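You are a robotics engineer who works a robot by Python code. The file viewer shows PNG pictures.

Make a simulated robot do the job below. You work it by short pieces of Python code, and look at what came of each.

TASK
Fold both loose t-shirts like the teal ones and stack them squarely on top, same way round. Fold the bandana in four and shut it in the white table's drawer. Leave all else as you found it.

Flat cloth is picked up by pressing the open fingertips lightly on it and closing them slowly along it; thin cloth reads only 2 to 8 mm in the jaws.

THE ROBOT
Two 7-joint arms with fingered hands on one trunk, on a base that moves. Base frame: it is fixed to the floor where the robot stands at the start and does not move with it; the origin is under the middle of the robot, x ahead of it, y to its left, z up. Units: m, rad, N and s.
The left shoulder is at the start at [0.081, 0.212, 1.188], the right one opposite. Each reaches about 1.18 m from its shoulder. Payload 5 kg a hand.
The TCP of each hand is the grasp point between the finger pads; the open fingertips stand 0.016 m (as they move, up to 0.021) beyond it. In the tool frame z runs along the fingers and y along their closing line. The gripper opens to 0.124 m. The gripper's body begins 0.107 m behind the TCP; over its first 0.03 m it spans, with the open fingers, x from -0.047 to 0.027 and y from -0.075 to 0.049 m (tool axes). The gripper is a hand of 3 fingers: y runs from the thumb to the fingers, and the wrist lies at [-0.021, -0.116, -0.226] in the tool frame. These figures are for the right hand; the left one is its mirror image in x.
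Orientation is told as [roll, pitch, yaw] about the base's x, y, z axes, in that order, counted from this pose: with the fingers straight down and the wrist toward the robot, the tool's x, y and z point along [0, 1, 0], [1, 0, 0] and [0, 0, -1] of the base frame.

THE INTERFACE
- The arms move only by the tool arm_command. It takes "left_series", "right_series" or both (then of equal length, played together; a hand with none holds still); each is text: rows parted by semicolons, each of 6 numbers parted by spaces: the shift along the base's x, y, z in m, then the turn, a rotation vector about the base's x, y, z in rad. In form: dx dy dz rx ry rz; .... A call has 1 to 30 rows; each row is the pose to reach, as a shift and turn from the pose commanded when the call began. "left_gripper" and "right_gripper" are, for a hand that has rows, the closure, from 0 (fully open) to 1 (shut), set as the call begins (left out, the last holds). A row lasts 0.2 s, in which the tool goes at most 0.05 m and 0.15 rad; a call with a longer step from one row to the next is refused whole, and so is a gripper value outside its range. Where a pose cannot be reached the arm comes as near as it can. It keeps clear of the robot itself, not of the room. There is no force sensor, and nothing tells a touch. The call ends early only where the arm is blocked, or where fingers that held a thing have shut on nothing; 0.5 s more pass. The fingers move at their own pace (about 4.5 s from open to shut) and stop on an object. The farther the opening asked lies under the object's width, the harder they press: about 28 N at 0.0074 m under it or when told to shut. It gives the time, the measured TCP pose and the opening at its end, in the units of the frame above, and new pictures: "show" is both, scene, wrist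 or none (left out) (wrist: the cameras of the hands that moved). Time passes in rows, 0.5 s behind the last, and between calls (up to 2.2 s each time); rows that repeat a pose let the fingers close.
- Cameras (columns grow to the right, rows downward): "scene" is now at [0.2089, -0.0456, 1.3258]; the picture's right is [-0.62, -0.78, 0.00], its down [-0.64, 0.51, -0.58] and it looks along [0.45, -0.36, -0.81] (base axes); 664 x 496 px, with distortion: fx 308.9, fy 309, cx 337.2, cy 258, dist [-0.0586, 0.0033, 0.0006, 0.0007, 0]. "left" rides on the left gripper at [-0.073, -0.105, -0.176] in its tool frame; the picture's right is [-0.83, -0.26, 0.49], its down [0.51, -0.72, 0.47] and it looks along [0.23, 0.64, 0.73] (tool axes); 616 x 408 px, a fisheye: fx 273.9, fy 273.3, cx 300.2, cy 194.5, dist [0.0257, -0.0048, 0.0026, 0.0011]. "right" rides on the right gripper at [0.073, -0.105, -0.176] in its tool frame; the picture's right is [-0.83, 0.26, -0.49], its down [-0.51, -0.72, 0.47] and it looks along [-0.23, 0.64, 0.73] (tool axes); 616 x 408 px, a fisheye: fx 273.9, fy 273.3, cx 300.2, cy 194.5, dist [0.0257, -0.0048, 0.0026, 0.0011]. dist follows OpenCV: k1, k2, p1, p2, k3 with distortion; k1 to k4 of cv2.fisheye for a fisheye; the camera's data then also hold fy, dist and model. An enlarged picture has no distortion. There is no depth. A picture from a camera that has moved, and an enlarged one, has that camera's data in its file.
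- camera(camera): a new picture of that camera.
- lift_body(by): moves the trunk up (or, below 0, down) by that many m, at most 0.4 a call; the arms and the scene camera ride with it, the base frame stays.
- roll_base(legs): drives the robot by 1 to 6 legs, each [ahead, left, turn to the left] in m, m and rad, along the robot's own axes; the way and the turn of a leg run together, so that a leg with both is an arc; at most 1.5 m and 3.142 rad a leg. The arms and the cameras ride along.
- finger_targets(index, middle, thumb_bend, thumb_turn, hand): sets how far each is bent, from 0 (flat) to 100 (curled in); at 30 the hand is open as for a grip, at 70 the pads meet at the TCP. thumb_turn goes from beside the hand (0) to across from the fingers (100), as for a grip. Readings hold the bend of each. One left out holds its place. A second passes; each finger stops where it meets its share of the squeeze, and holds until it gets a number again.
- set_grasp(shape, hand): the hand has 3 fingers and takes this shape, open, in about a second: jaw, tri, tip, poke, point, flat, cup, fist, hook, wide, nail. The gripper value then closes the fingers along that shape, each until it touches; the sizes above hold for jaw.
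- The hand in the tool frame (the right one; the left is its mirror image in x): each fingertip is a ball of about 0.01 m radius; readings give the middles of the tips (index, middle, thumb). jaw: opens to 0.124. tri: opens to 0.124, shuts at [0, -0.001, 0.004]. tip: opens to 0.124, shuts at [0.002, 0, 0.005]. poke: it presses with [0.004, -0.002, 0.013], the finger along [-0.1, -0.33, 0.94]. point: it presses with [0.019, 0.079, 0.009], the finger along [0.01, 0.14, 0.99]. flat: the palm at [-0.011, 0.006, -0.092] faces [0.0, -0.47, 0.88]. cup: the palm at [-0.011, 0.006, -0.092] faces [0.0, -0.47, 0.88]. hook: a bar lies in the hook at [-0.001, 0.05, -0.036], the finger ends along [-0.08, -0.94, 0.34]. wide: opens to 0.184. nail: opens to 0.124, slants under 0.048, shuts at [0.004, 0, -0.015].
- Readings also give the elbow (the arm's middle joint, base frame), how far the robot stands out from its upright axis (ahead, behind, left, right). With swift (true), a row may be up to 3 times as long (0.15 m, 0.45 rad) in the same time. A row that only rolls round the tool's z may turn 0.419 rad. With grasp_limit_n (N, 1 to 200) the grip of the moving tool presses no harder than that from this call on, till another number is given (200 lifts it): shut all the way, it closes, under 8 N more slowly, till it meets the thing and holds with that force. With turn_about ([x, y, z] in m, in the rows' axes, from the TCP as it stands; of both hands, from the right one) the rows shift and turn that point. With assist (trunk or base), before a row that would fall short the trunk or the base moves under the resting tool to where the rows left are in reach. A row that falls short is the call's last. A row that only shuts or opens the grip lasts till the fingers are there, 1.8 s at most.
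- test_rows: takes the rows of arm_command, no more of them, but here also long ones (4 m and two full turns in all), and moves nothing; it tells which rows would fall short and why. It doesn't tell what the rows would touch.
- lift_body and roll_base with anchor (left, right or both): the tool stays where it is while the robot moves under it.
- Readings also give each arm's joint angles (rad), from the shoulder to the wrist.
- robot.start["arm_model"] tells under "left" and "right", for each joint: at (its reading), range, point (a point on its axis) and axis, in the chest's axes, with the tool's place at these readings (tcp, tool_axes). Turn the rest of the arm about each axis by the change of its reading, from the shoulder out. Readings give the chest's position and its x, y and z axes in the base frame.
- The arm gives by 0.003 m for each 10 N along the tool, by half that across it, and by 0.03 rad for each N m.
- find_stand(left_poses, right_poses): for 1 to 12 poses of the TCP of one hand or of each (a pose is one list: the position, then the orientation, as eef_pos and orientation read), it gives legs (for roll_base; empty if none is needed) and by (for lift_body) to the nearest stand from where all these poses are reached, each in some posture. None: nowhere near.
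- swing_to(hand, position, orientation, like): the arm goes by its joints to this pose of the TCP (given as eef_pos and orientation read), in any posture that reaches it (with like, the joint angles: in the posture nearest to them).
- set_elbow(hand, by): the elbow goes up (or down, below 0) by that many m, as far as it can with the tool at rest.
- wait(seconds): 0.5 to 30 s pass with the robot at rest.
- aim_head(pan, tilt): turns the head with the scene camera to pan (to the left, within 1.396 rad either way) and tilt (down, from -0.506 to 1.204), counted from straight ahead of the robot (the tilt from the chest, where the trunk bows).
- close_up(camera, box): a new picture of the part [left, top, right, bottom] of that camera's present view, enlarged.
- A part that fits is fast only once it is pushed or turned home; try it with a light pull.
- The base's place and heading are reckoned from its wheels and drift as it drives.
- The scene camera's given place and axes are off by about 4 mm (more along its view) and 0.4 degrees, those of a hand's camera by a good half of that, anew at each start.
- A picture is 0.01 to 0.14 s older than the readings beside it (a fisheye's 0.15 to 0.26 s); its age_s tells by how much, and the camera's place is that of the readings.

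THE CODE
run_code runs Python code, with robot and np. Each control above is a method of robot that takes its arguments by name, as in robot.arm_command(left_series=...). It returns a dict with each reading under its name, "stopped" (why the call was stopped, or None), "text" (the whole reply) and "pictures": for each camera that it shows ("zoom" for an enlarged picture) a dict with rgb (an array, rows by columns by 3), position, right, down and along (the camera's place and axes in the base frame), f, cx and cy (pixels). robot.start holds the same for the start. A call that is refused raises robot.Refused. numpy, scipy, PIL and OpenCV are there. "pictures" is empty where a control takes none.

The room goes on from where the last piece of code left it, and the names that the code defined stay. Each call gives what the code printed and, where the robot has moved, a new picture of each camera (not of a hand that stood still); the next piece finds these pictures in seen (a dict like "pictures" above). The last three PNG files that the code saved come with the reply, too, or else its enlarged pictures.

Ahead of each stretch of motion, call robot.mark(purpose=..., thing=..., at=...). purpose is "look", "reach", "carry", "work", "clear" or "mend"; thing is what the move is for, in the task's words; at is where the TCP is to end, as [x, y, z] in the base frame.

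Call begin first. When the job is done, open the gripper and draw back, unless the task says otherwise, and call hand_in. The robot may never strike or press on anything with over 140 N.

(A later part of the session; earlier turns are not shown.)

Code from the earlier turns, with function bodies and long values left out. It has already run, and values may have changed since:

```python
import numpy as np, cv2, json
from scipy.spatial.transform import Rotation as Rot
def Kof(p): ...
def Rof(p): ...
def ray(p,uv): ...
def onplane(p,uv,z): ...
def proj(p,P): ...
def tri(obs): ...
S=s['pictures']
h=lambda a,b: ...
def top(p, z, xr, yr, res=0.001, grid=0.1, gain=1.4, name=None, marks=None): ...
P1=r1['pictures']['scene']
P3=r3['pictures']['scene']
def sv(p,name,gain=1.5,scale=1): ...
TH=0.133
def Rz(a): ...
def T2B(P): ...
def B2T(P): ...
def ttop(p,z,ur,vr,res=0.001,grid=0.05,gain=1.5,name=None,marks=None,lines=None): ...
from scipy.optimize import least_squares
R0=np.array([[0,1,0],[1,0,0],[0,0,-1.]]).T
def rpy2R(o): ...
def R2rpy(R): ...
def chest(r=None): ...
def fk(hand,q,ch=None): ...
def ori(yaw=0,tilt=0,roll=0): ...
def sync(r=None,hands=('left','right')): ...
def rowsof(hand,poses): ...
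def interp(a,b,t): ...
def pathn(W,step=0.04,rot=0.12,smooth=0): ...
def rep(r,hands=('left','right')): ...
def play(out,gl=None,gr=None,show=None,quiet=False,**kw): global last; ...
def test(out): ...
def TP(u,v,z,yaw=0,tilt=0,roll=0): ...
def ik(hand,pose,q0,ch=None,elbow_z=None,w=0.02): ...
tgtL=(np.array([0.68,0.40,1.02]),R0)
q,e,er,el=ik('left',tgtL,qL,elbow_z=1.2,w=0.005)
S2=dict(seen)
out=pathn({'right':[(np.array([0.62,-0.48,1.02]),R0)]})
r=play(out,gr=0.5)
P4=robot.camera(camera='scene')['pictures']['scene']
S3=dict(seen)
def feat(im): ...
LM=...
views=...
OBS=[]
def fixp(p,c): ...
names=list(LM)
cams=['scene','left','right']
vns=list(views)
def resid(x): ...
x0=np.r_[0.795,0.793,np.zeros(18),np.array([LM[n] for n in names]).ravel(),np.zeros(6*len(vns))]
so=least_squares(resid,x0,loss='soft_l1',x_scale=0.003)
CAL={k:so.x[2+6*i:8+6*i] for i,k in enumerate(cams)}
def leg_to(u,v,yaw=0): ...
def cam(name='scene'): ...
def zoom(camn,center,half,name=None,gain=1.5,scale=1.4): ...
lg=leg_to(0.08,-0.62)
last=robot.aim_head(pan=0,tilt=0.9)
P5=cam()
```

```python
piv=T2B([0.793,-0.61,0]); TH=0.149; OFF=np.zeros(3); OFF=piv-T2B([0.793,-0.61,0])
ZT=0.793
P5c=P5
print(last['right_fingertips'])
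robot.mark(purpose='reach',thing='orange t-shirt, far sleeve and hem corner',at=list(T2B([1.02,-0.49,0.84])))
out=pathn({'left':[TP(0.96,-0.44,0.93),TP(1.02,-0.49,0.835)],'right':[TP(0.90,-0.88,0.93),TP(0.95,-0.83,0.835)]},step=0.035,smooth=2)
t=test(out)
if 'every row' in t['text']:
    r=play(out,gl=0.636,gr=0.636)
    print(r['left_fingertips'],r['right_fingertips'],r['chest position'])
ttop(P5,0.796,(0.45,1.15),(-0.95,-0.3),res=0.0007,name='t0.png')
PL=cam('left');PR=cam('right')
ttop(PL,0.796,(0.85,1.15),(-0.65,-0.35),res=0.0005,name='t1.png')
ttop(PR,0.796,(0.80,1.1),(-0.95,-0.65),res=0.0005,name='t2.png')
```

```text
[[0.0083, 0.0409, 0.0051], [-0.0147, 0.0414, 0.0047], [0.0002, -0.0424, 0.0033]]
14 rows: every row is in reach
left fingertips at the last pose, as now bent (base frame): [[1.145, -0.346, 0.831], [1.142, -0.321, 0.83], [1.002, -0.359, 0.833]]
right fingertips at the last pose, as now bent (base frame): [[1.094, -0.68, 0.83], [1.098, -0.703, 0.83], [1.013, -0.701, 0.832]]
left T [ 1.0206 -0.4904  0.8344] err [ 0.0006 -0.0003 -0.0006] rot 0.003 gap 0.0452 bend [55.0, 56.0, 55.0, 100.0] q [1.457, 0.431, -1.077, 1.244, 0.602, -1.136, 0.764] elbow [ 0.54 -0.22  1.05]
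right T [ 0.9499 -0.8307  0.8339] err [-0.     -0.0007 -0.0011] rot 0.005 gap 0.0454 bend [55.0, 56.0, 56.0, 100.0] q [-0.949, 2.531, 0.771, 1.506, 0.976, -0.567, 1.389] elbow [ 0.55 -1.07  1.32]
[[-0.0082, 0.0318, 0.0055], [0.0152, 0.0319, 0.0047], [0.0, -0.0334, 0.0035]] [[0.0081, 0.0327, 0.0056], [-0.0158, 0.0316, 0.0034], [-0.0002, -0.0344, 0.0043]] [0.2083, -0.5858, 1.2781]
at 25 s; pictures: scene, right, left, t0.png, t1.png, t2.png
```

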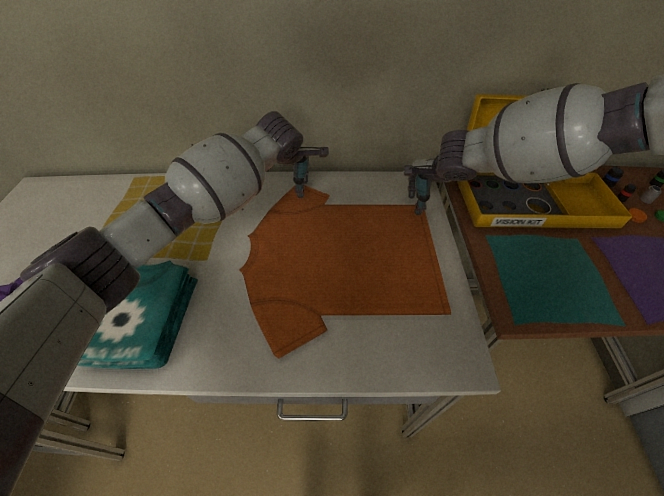

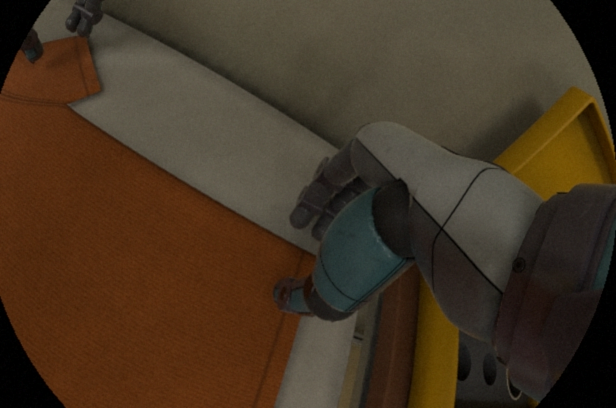

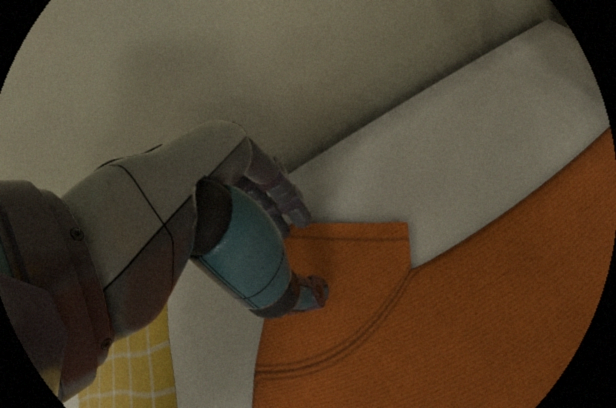

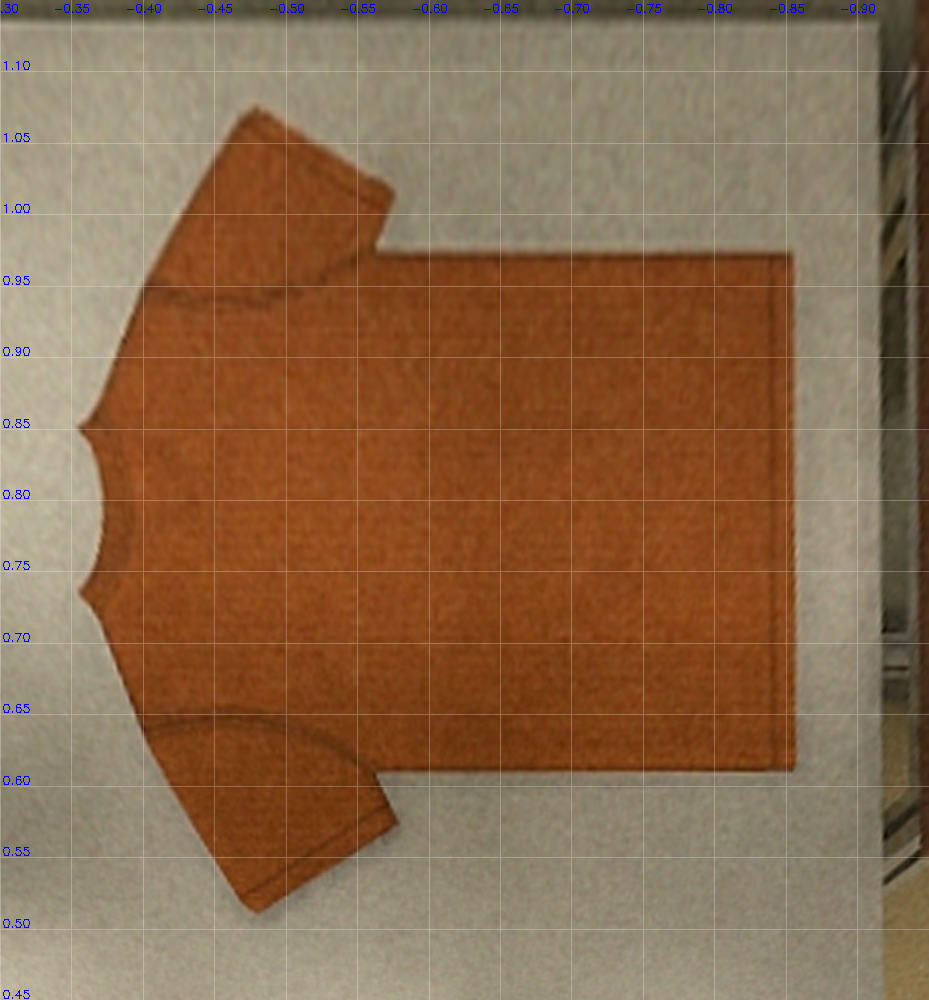

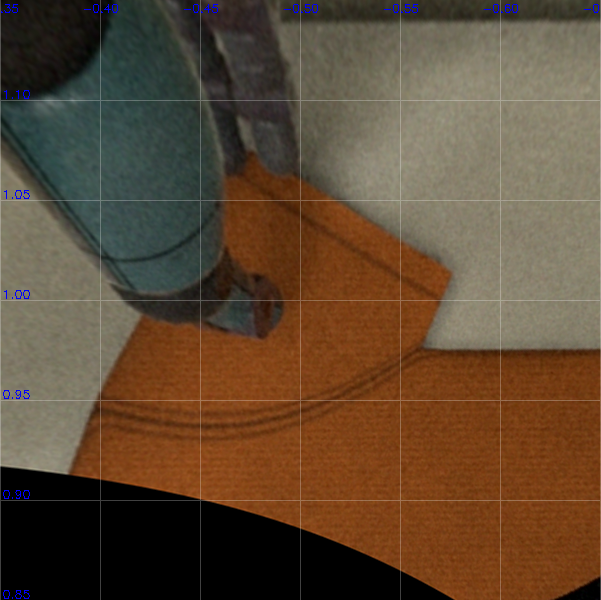

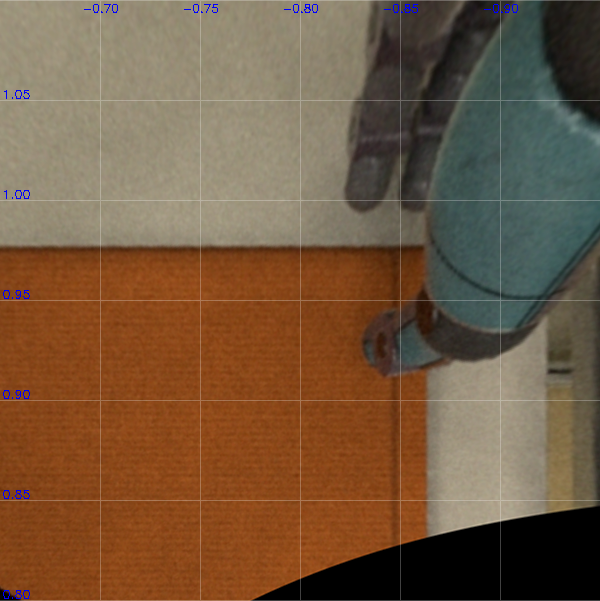

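```python
robot.mark(purpose='reach',thing='orange t-shirt, far sleeve and hem corner',at=list(T2B([1.02,-0.487,0.807])))
def tips(r,k):
    R=rpy2R(r[k+'_orientation']); return B2T(np.array(r[k+'_eef_pos'])+np.array(r[k+'_fingertips'])@R.T)
for z in (0.814,0.810,0.807):
    r=play(pathn({'left':[TP(1.02,-0.487,z)],'right':[TP(0.955,-0.835,z)]},step=0.012))
    print(z,tips(r,'left')[:,2],tips(r,'right')[:,2])
```

```text
left T [ 1.0197 -0.4882  0.8155] err [-0.0001 -0.0012  0.0015] rot 0.002 gap 0.0452 bend [55.0, 56.0, 55.0, 100.0] q [1.436, 0.426, -1.077, 1.222, 0.588, -1.105, 0.761] elbow [ 0.54 -0.22  1.05]
right T [ 0.9544 -0.836   0.8148] err [-0.0005 -0.0011  0.0008] rot 0.004 gap 0.0456 bend [55.0, 56.0, 55.0, 100.0] q [-0.983, 2.543, 0.768, 1.464, 0.972, -0.539, 1.384] elbow [ 0.55 -1.06  1.31]
0.814 [0.8111 0.8109 0.8119] [0.8092 0.8113 0.8116]
left T [ 1.0201 -0.4884  0.8153] err [ 0.0003 -0.0014  0.0053] rot 0.003 gap 0.045 bend [55.0, 56.0, 55.0, 100.0] q [1.435, 0.424, -1.075, 1.218, 0.585, -1.101, 0.761] elbow [ 0.54 -0.22  1.04]
right T [ 0.9546 -0.8349  0.8144] err [-0.0004  0.      0.0044] rot 0.008 gap 0.0464 bend [55.0, 56.0, 55.0, 100.0] q [-0.984, 2.548, 0.766, 1.457, 0.988, -0.538, 1.375] elbow [ 0.55 -1.06  1.31]
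0.81 [0.8097 0.8107 0.8111] [0.8086 0.8107 0.8111]
left T [ 1.0199 -0.4885  0.8152] err [ 0.0001 -0.0015  0.0082] rot 0.002 gap 0.0442 bend [56.0, 55.0, 56.0, 100.0] q [1.436, 0.421, -1.075, 1.213, 0.588, -1.101, 0.757] elbow [ 0.54 -0.22  1.04]
right T [ 0.9543 -0.8349  0.8147] err [-0.0007  0.      0.0077] rot 0.009 gap 0.044 bend [55.0, 56.0, 57.0, 100.0] q [-0.983, 2.552, 0.764, 1.452, 1.0, -0.536, 1.368] elbow [ 0.56 -1.06  1.31]
0.807 [0.8104 0.81   0.8111] [0.8089 0.811  0.8107]
at 28 s; pictures: scene, right, left
```

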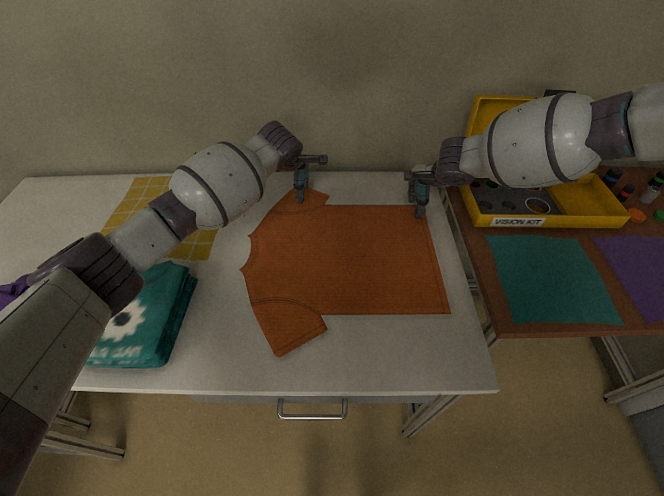

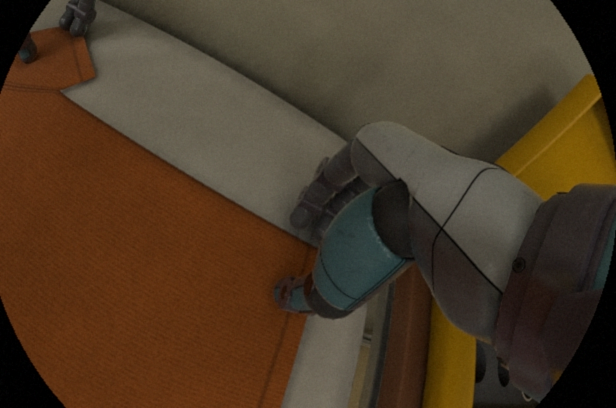

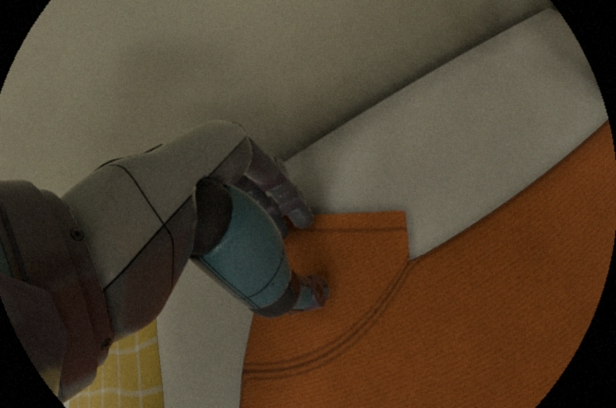

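```python
ZC=0.815
robot.mark(purpose='work',thing='orange t-shirt, far side',at=list(T2B([1.0,-0.487,0.8125])))
out={'left':[],'right':[]}
for i in range(11):
    d=0.018*np.clip((i-0.0)/8,0,1)
    out['left'].append(TP(1.02-d,-0.487,0.8125-0.00002*i)); out['right'].append(TP(0.955-d,-0.835,0.8125-0.00002*i))
r=play(out,gl=1,gr=1)
print(r['left_fingertips'],r['right_fingertips'])
def hz(k,name,half=(110,90),gain=1.8):
    p=B2T(np.array(last[k+'_eef_pos'])); return zoom(k,p,half,name,gain,1.2)
hz('left','z1.png');hz('right','z2.png')
```

```text
left T [ 1.0019 -0.4886  0.8159] err [ 0.0002 -0.0016  0.0036] rot 0.002 gap 0.0 bend [69.0, 71.0, 70.0, 100.0] q [1.424, 0.457, -1.087, 1.293, 0.581, -1.129, 0.798] elbow [ 0.53 -0.2   1.04]
right T [ 0.9368 -0.8356  0.8141] err [-0.0001 -0.0006  0.0018] rot 0.004 gap 0.0032 bend [72.0, 73.0, 62.0, 100.0] q [-0.976, 2.513, 0.777, 1.524, 0.911, -0.567, 1.433] elbow [ 0.55 -1.07  1.31]
[[-0.0095, 0.0059, 0.006], [0.0142, 0.0051, 0.0053], [0.0004, -0.0118, 0.005]] [[0.0071, -0.0017, 0.0039], [-0.0154, -0.0003, 0.0017], [-0.0002, -0.0203, 0.0024]]
at 31 s; pictures: scene, right, left, z1.png, z2.png
```

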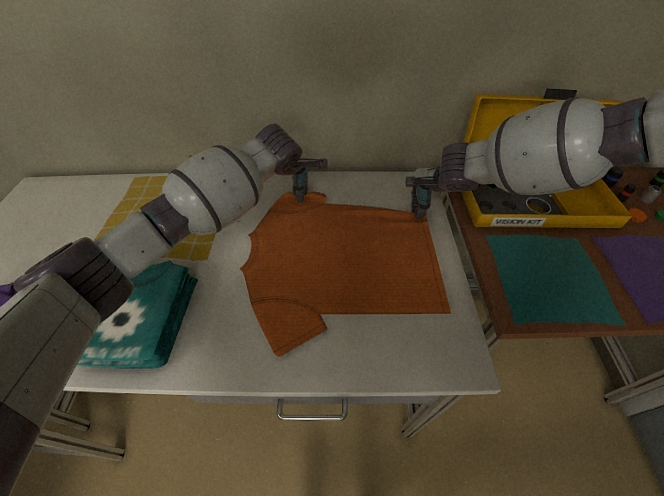

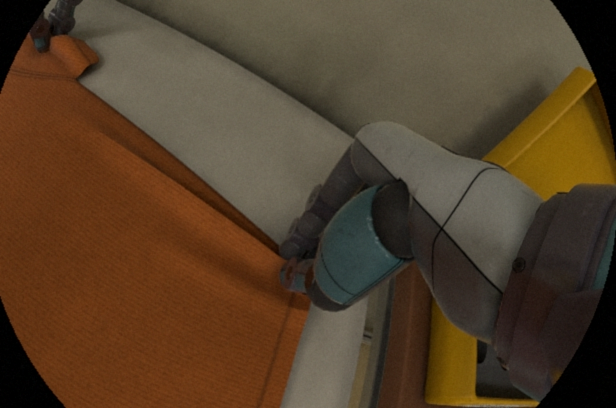

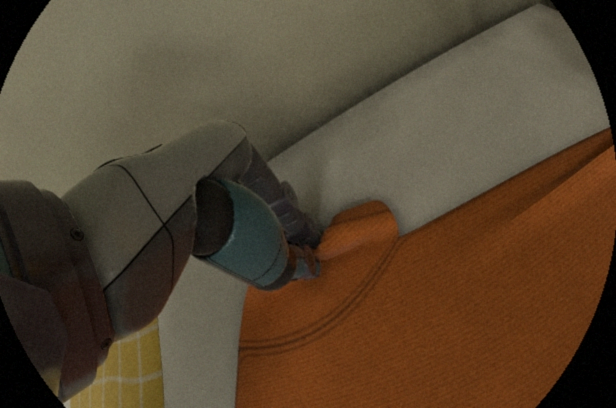

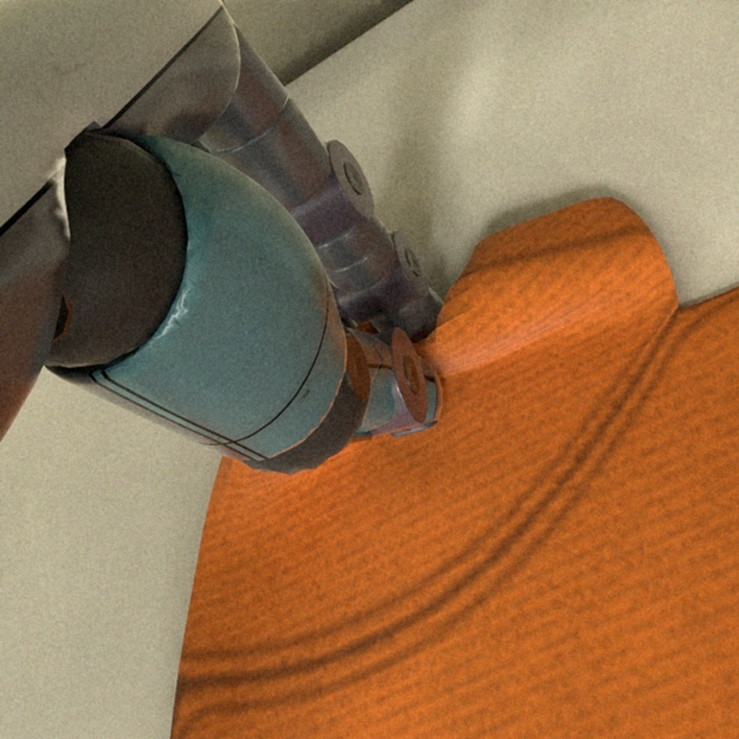

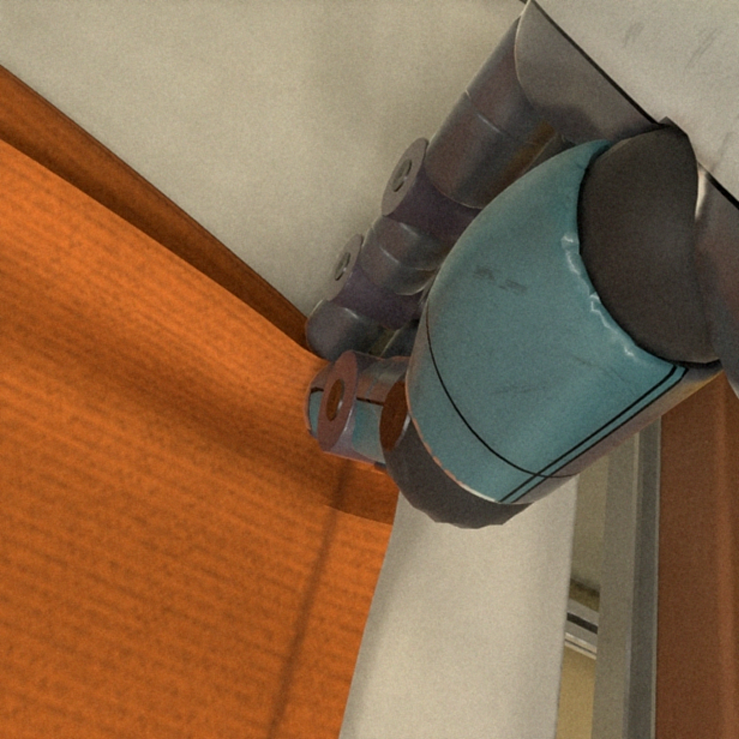

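```python
robot.mark(purpose='work',thing='orange t-shirt, far side',at=list(T2B([0.885,-0.487,0.905])))
out=pathn({'left':[TP(0.985,-0.487,0.85,0,3),TP(0.94,-0.487,0.89,0,10),TP(0.885,-0.487,0.905,0,17)],'right':[TP(0.925,-0.835,0.828,0,3),TP(0.908,-0.836,0.84,0,10),TP(0.885,-0.837,0.845,0,17)]},step=0.015,smooth=1)
r=play(out)
zoom('scene',[0.85,-0.62,0.82],(135,100),'z1.png',1.5)
```

```text
left T [ 0.8853 -0.4879  0.9051] err [ 0.0004 -0.0008  0.0001] rot 0.004 gap 0.0 bend [68.0, 71.0, 70.0, 100.0] q [1.293, 0.691, -1.07, 1.897, 0.251, -1.255, 1.105] elbow [ 0.46 -0.11  1.03]
right T [ 0.8851 -0.8378  0.8448] err [ 0.0002 -0.0008 -0.0002] rot 0.003 gap 0.0 bend [71.0, 73.0, 64.0, 100.0] q [-1.035, 2.314, 0.871, 1.84, 0.23, -0.81, 1.866] elbow [ 0.49 -1.14  1.28]
at 34 s; pictures: scene, right, left, z1.png
```

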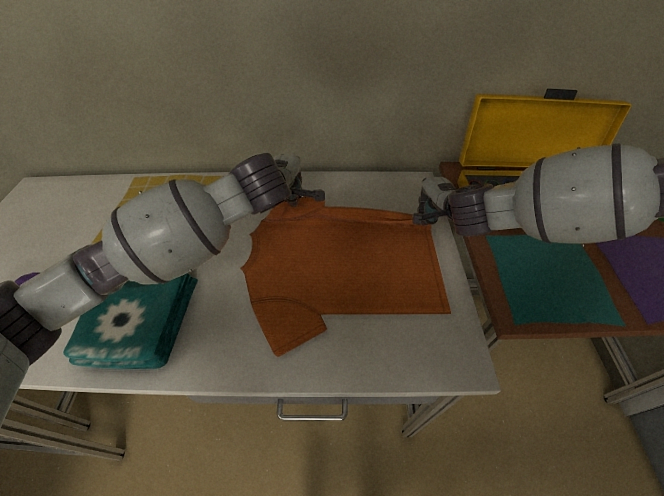

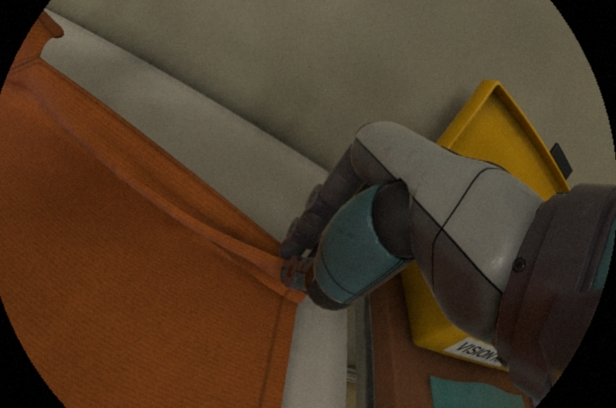

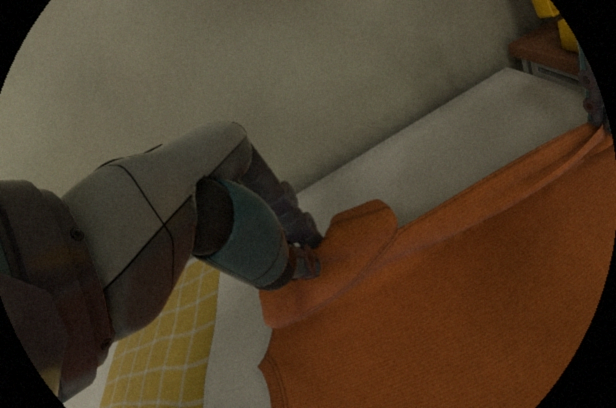

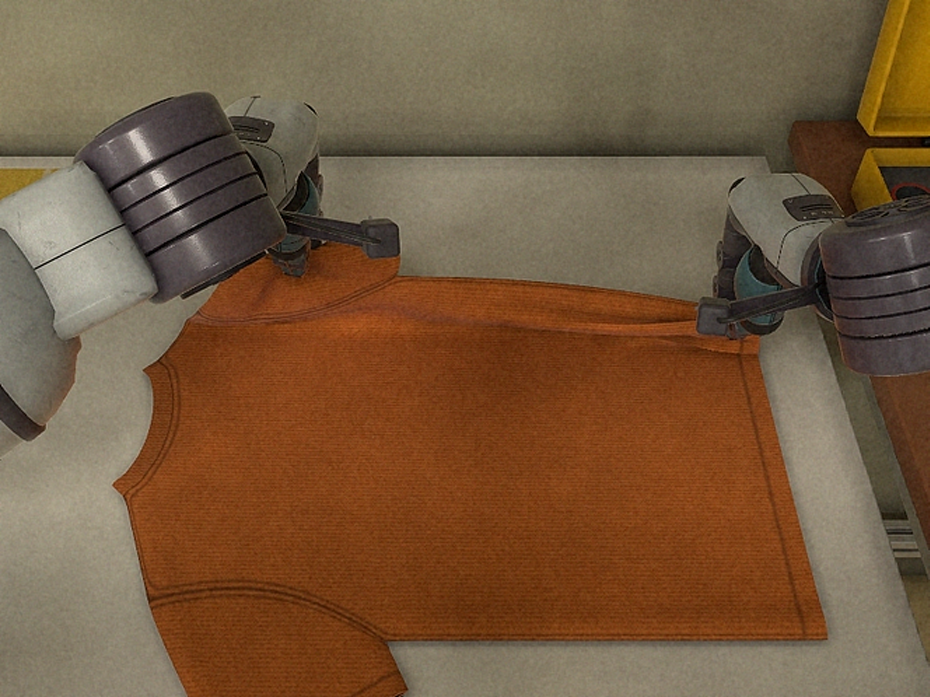

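```python
def cu(camn,box,name,gain=1.7,scale=1.3):
    z=robot.close_up(camera=camn,box=box)['pictures']['zoom']; sv(z,name,gain,scale); return z
cu('left',[240,130,600,400],'z1.png');cu('right',[0,0,330,330],'z2.png');cu('scene',[240,170,360,260],'z3.png')
```

```text
at 35 s; pictures: z1.png, z2.png, z3.png
```

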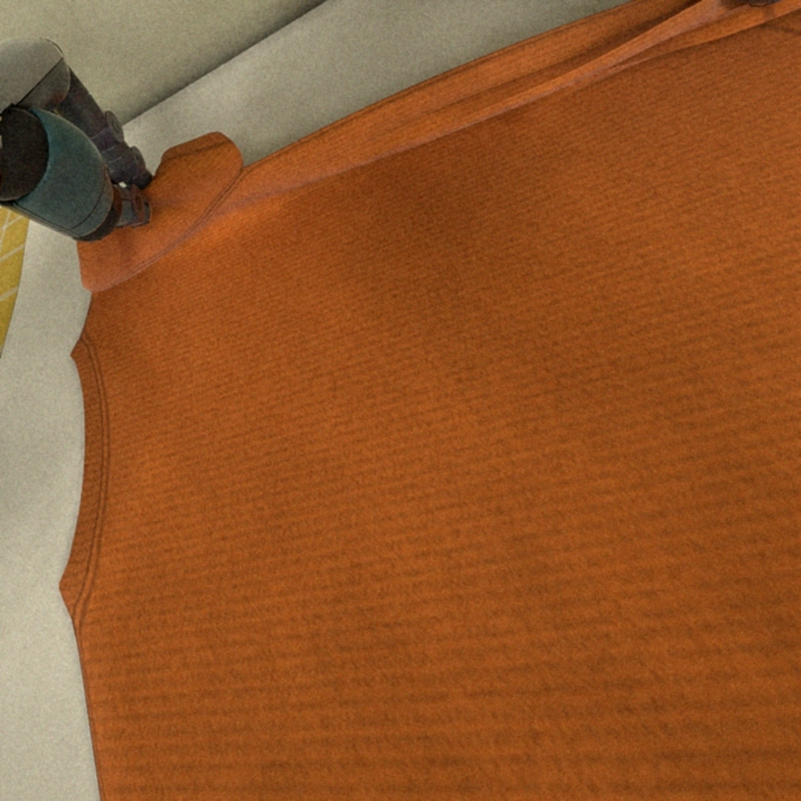

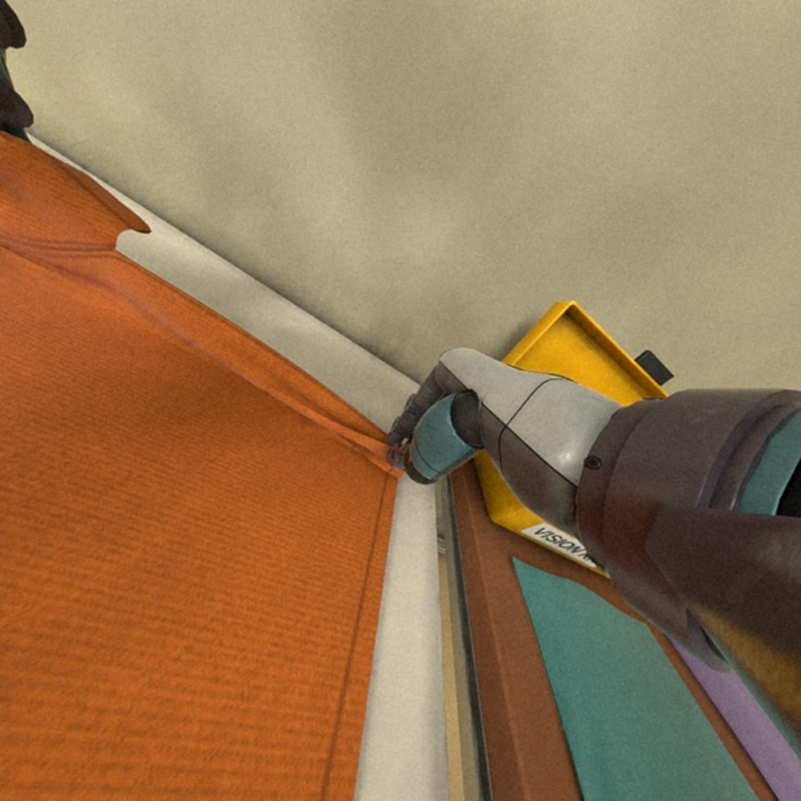

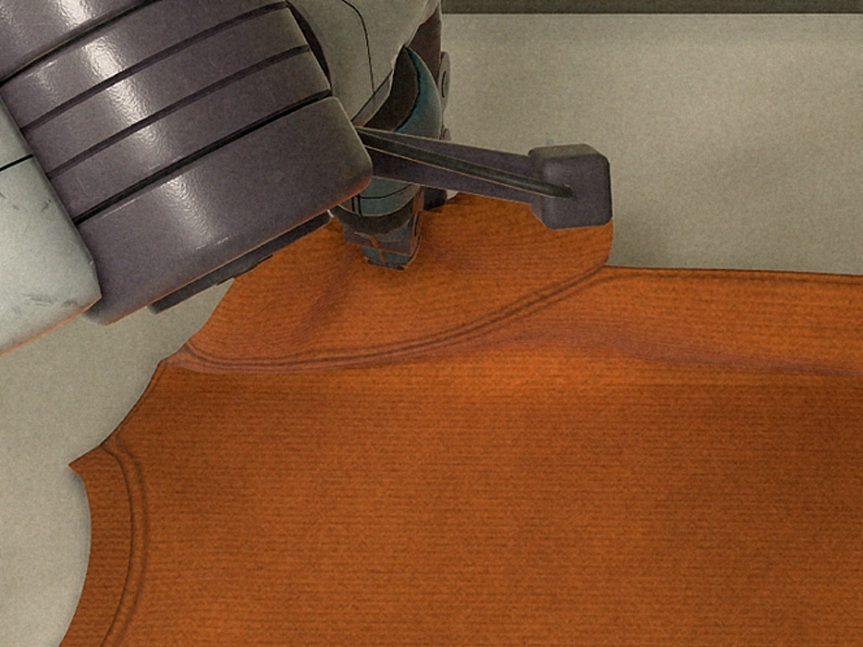

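```python
r=robot.set_elbow(hand='left',by=0.17); last=r; rep(r,['left'])
robot.mark(purpose='work',thing='orange t-shirt, far side',at=list(T2B([0.79,-0.487,0.85])))
out=pathn({'left':[TP(0.835,-0.487,0.895,0,33),TP(0.785,-0.487,0.85,0,45)],'right':[TP(0.868,-0.838,0.85,0,33),TP(0.848,-0.838,0.838,0,45)]},step=0.015,rot=0.08,smooth=1)
t=test(out)
if 'every row' in t['text']:
    r=play(out)
    zoom('scene',[0.82,-0.62,0.82],(135,100),'z1.png',1.5)
```

```text
left T [ 0.8852 -0.4881  0.9037] err [ 0.0004 -0.001  -0.0013] rot 0.006 gap 0.0 bend [69.0, 71.0, 70.0, 100.0] q [1.82, 0.757, -1.747, 1.897, 0.363, -1.126, 1.548] elbow [ 0.51 -0.09  1.2 ]
9 rows: every row is in reach
left fingertips at the last pose, as now bent (base frame): [[0.85, -0.389, 0.85], [0.845, -0.366, 0.85], [0.836, -0.381, 0.838]]
right fingertips at the last pose, as now bent (base frame): [[0.956, -0.709, 0.834], [0.958, -0.733, 0.834], [0.945, -0.719, 0.824]]
left T [ 0.7846 -0.4874  0.8505] err [-0.0003 -0.0005  0.0005] rot 0.006 gap 0.0 bend [69.0, 71.0, 70.0, 100.0] q [1.534, 0.808, -1.866, 2.082, -0.531, -1.4, 1.909] elbow [ 0.46 -0.07  1.1 ]
right T [ 0.8479 -0.8389  0.838 ] err [ 0.0001 -0.0009  0.    ] rot 0.005 gap 0.0 bend [71.0, 73.0, 64.0, 100.0] q [-1.14, 2.342, 0.693, 1.934, -0.492, -1.278, 2.367] elbow [ 0.5  -1.14  1.24]
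at 40 s; pictures: scene, right, left, z1.png
```

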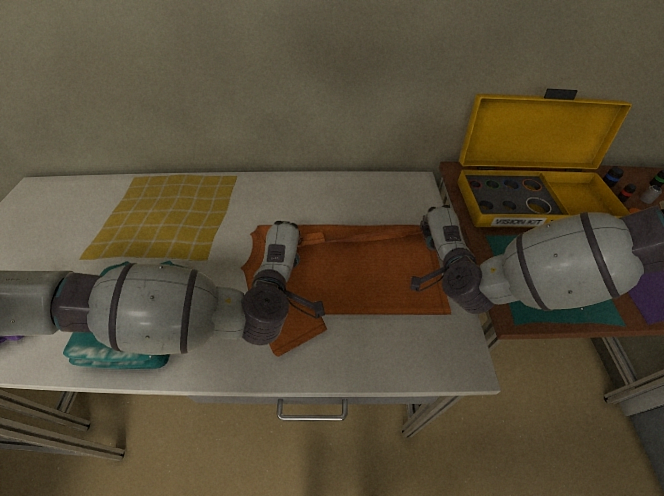

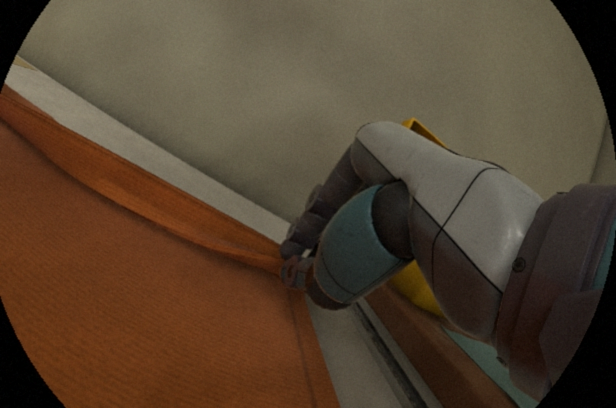

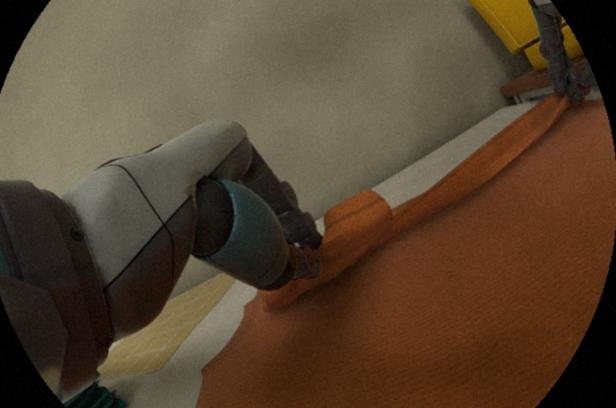

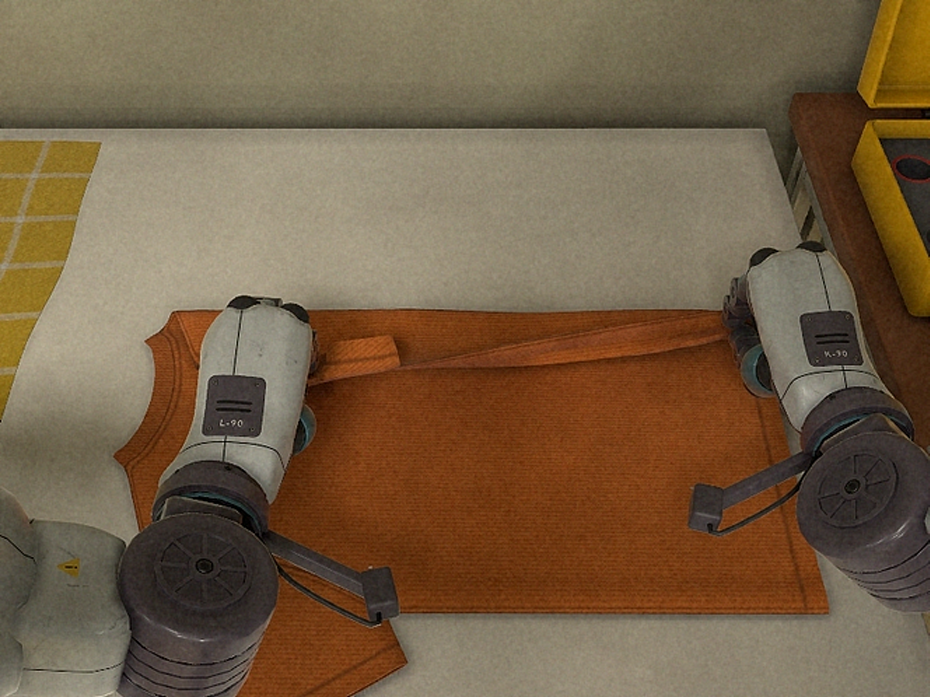

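```python
ZS=0.80
Z=zoom('scene',[0.82,-0.62,0.82],(135,100))
ttop(Z,0.803,(0.6,1.0),(-0.92,-0.3),res=0.0005,name='t0.png',lines=[[(0.8875,-0.3),(0.8875,-0.92)]])
cu('left',[240,100,600,370],'z1.png');cu('right',[0,60,340,340],'z2.png')
```

```text
at 43 s; pictures: t0.png, z1.png, z2.png
```

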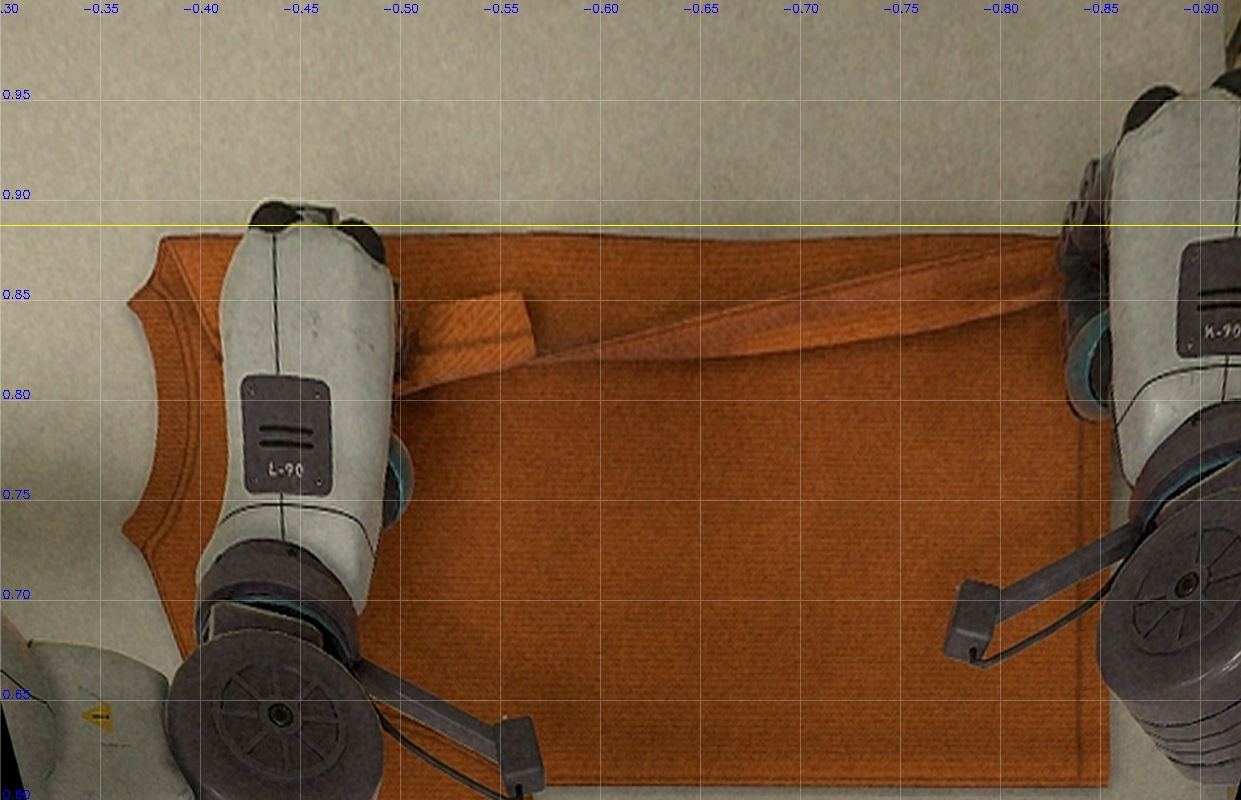

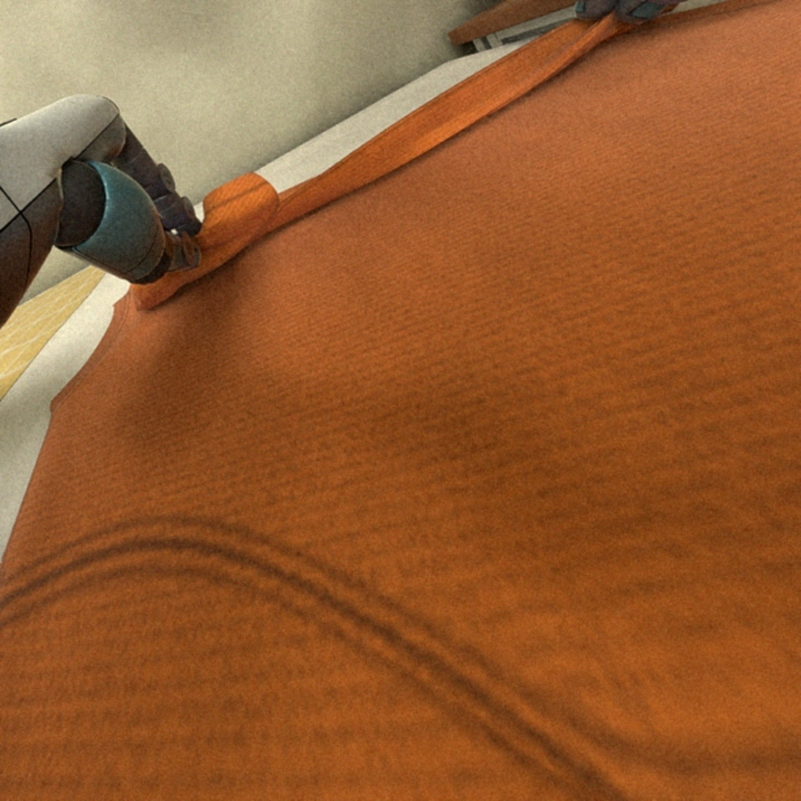

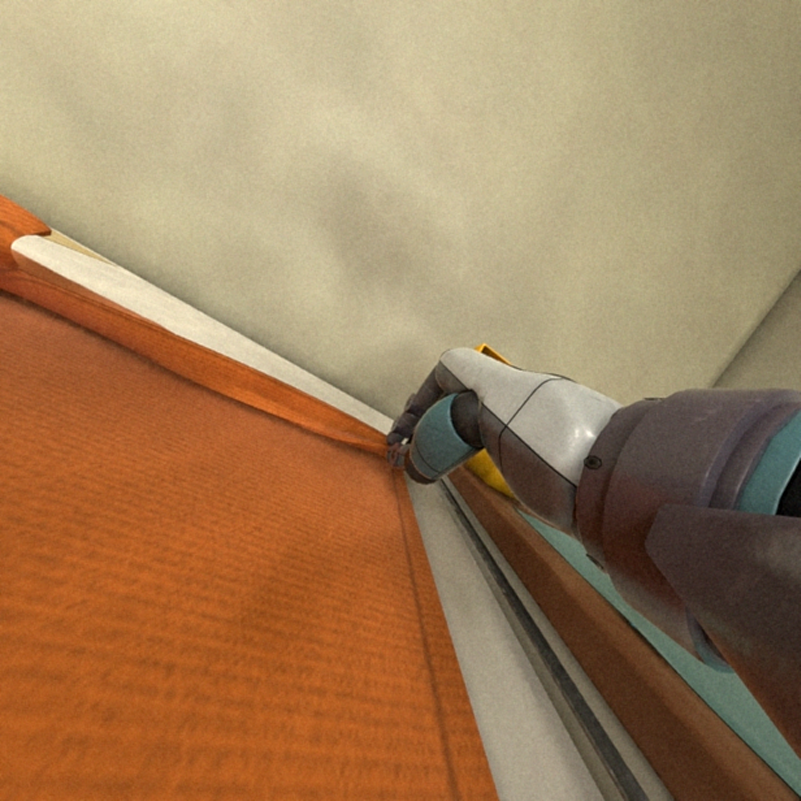

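```python
robot.mark(purpose='clear',thing='orange t-shirt, far side',at=list(T2B([0.70,-0.487,0.88])))
out={'left':[TP(0.785-0.001*i,-0.487,0.849,0,45) for i in range(5)],'right':[TP(0.848-0.001*i,-0.838,0.838+0.001*i,0,45) for i in range(5)]}
r=play(out,gl=0.72,gr=0.72)
out=pathn({'left':[TP(0.73,-0.487,0.846,0,40),TP(0.69,-0.48,0.88,0,20)],'right':[TP(0.80,-0.838,0.84,0,40),TP(0.75,-0.838,0.88,0,20)]},step=0.015,rot=0.1,smooth=1)
r=play(out)
Z=zoom('scene',[0.82,-0.62,0.82],(135,100),'z1.png',1.5)
```

```text
left T [ 0.781  -0.4876  0.8494] err [ 0.0001 -0.0006  0.0004] rot 0.006 gap 0.0344 bend [59.0, 59.0, 59.0, 100.0] q [1.529, 0.81, -1.866, 2.087, -0.536, -1.405, 1.908] elbow [ 0.46 -0.07  1.1 ]
right T [ 0.8442 -0.8393  0.8416] err [ 0.0004 -0.0012 -0.0004] rot 0.004 gap 0.0348 bend [59.0, 59.0, 59.0, 100.0] q [-1.133, 2.335, 0.691, 1.948, -0.492, -1.283, 2.36] elbow [ 0.49 -1.14  1.25]
left T [ 0.6898 -0.4806  0.88  ] err [-0.0001 -0.0006  0.    ] rot 0.001 gap 0.0344 bend [59.0, 59.0, 59.0, 100.0] q [1.656, 0.909, -1.798, 2.351, 0.054, -1.424, 1.703] elbow [ 0.45 -0.03  1.15]
right T [ 0.75   -0.8382  0.8803] err [-0.     -0.0002  0.0003] rot 0.004 gap 0.0348 bend [59.0, 59.0, 59.0, 100.0] q [-0.787, 2.257, 0.552, 2.225, 0.03, -1.037, 2.122] elbow [ 0.45 -1.17  1.35]
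at 46 s; pictures: scene, right, left, z1.png
```

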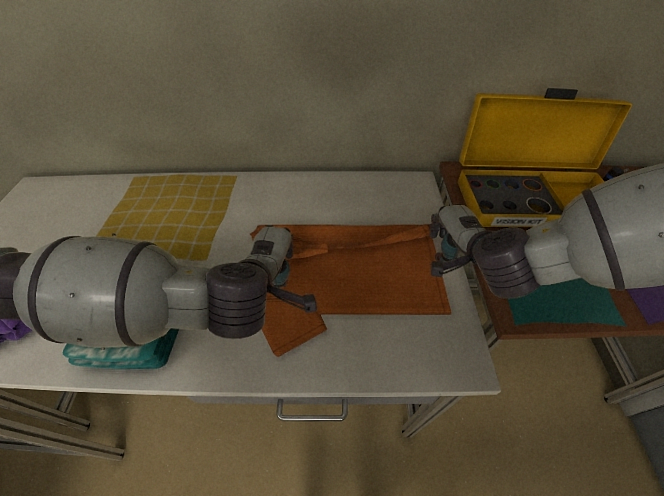

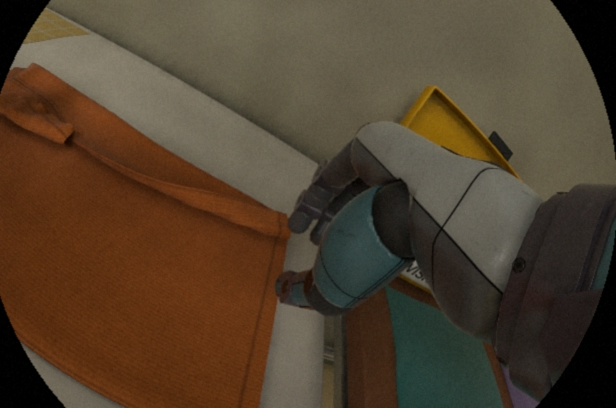

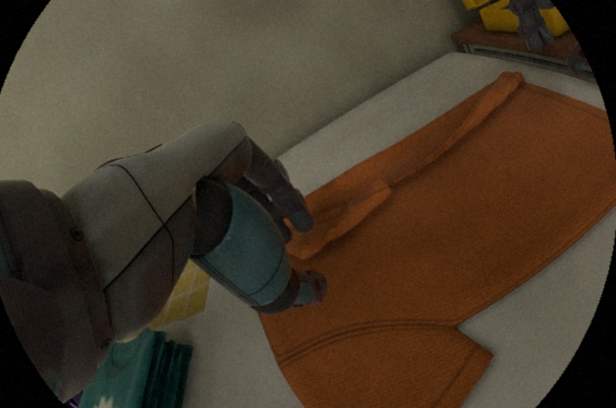

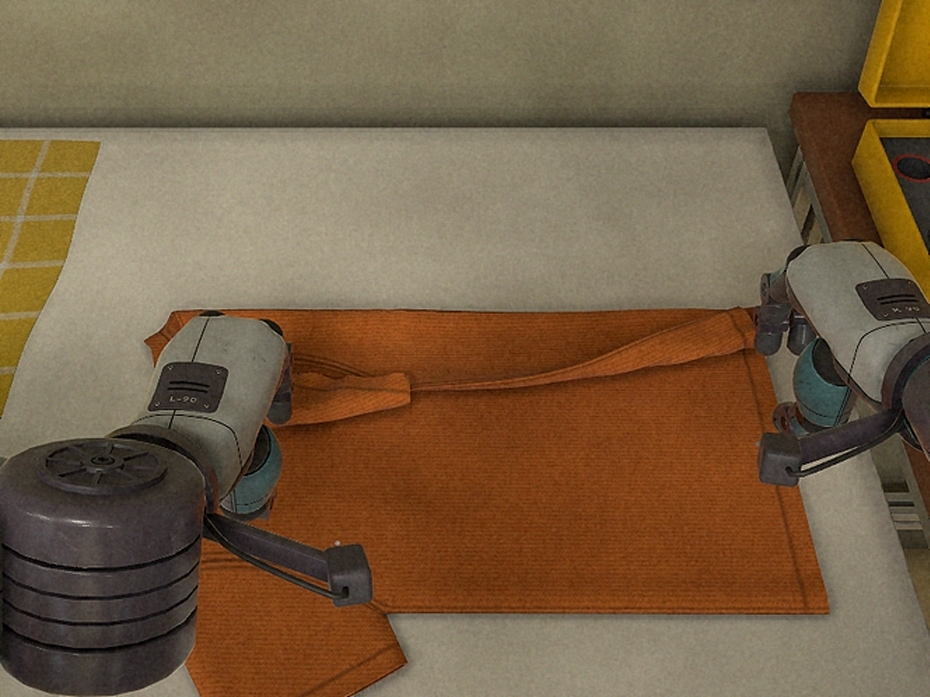

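```python
cu('left',[270,150,430,290],'z1.png',1.8);cu('right',[130,140,310,280],'z2.png',1.8);cu('right',[0,50,160,190],'z3.png',1.8)
```

```text
at 46 s; pictures: z1.png, z2.png, z3.png
```

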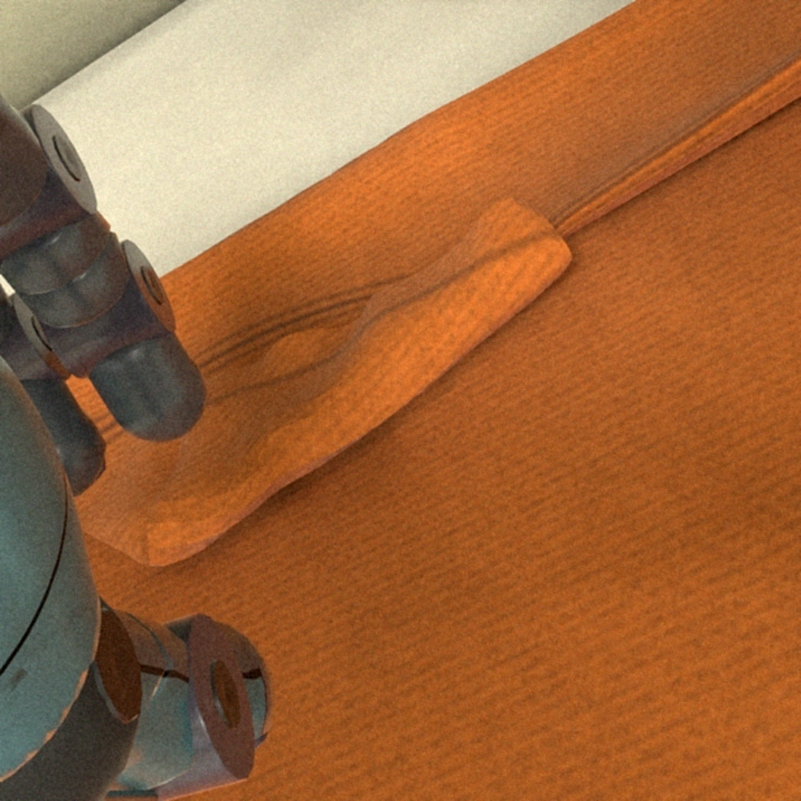

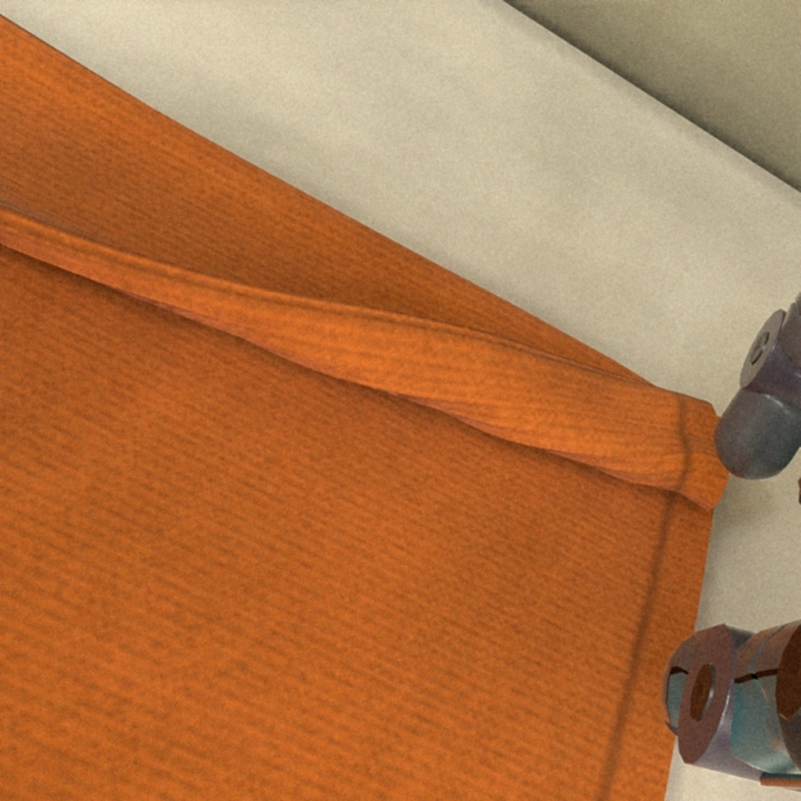

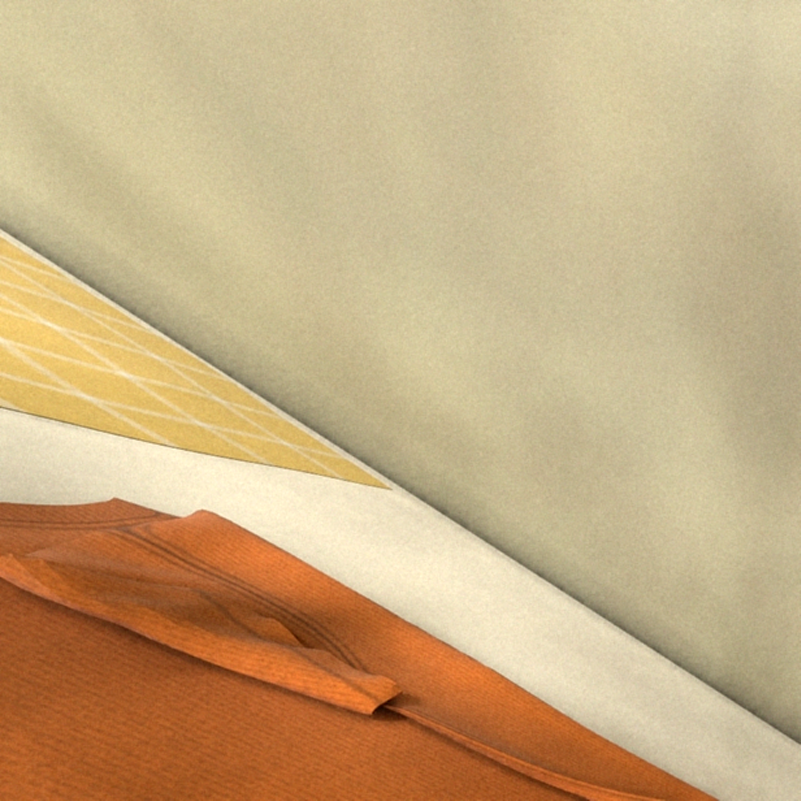

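```python
Zs=zoom('scene',[0.85,-0.72,0.81],(75,45),'z1.png',1.7,1.5)
Zr=zoom('right',[0.85,-0.74,0.81],(110,110),'z2.png',1.7,1.5)
Zl=zoom('left',[0.85,-0.72,0.81],(90,90),'z3.png',1.7,1.5)
print(Zs['rgb'].shape,Zr['rgb'].shape,Zl['rgb'].shape)
```

```text
(498, 664, 3) (616, 616, 3) (616, 616, 3)
at 46 s; pictures: z1.png, z2.png, z3.png
```

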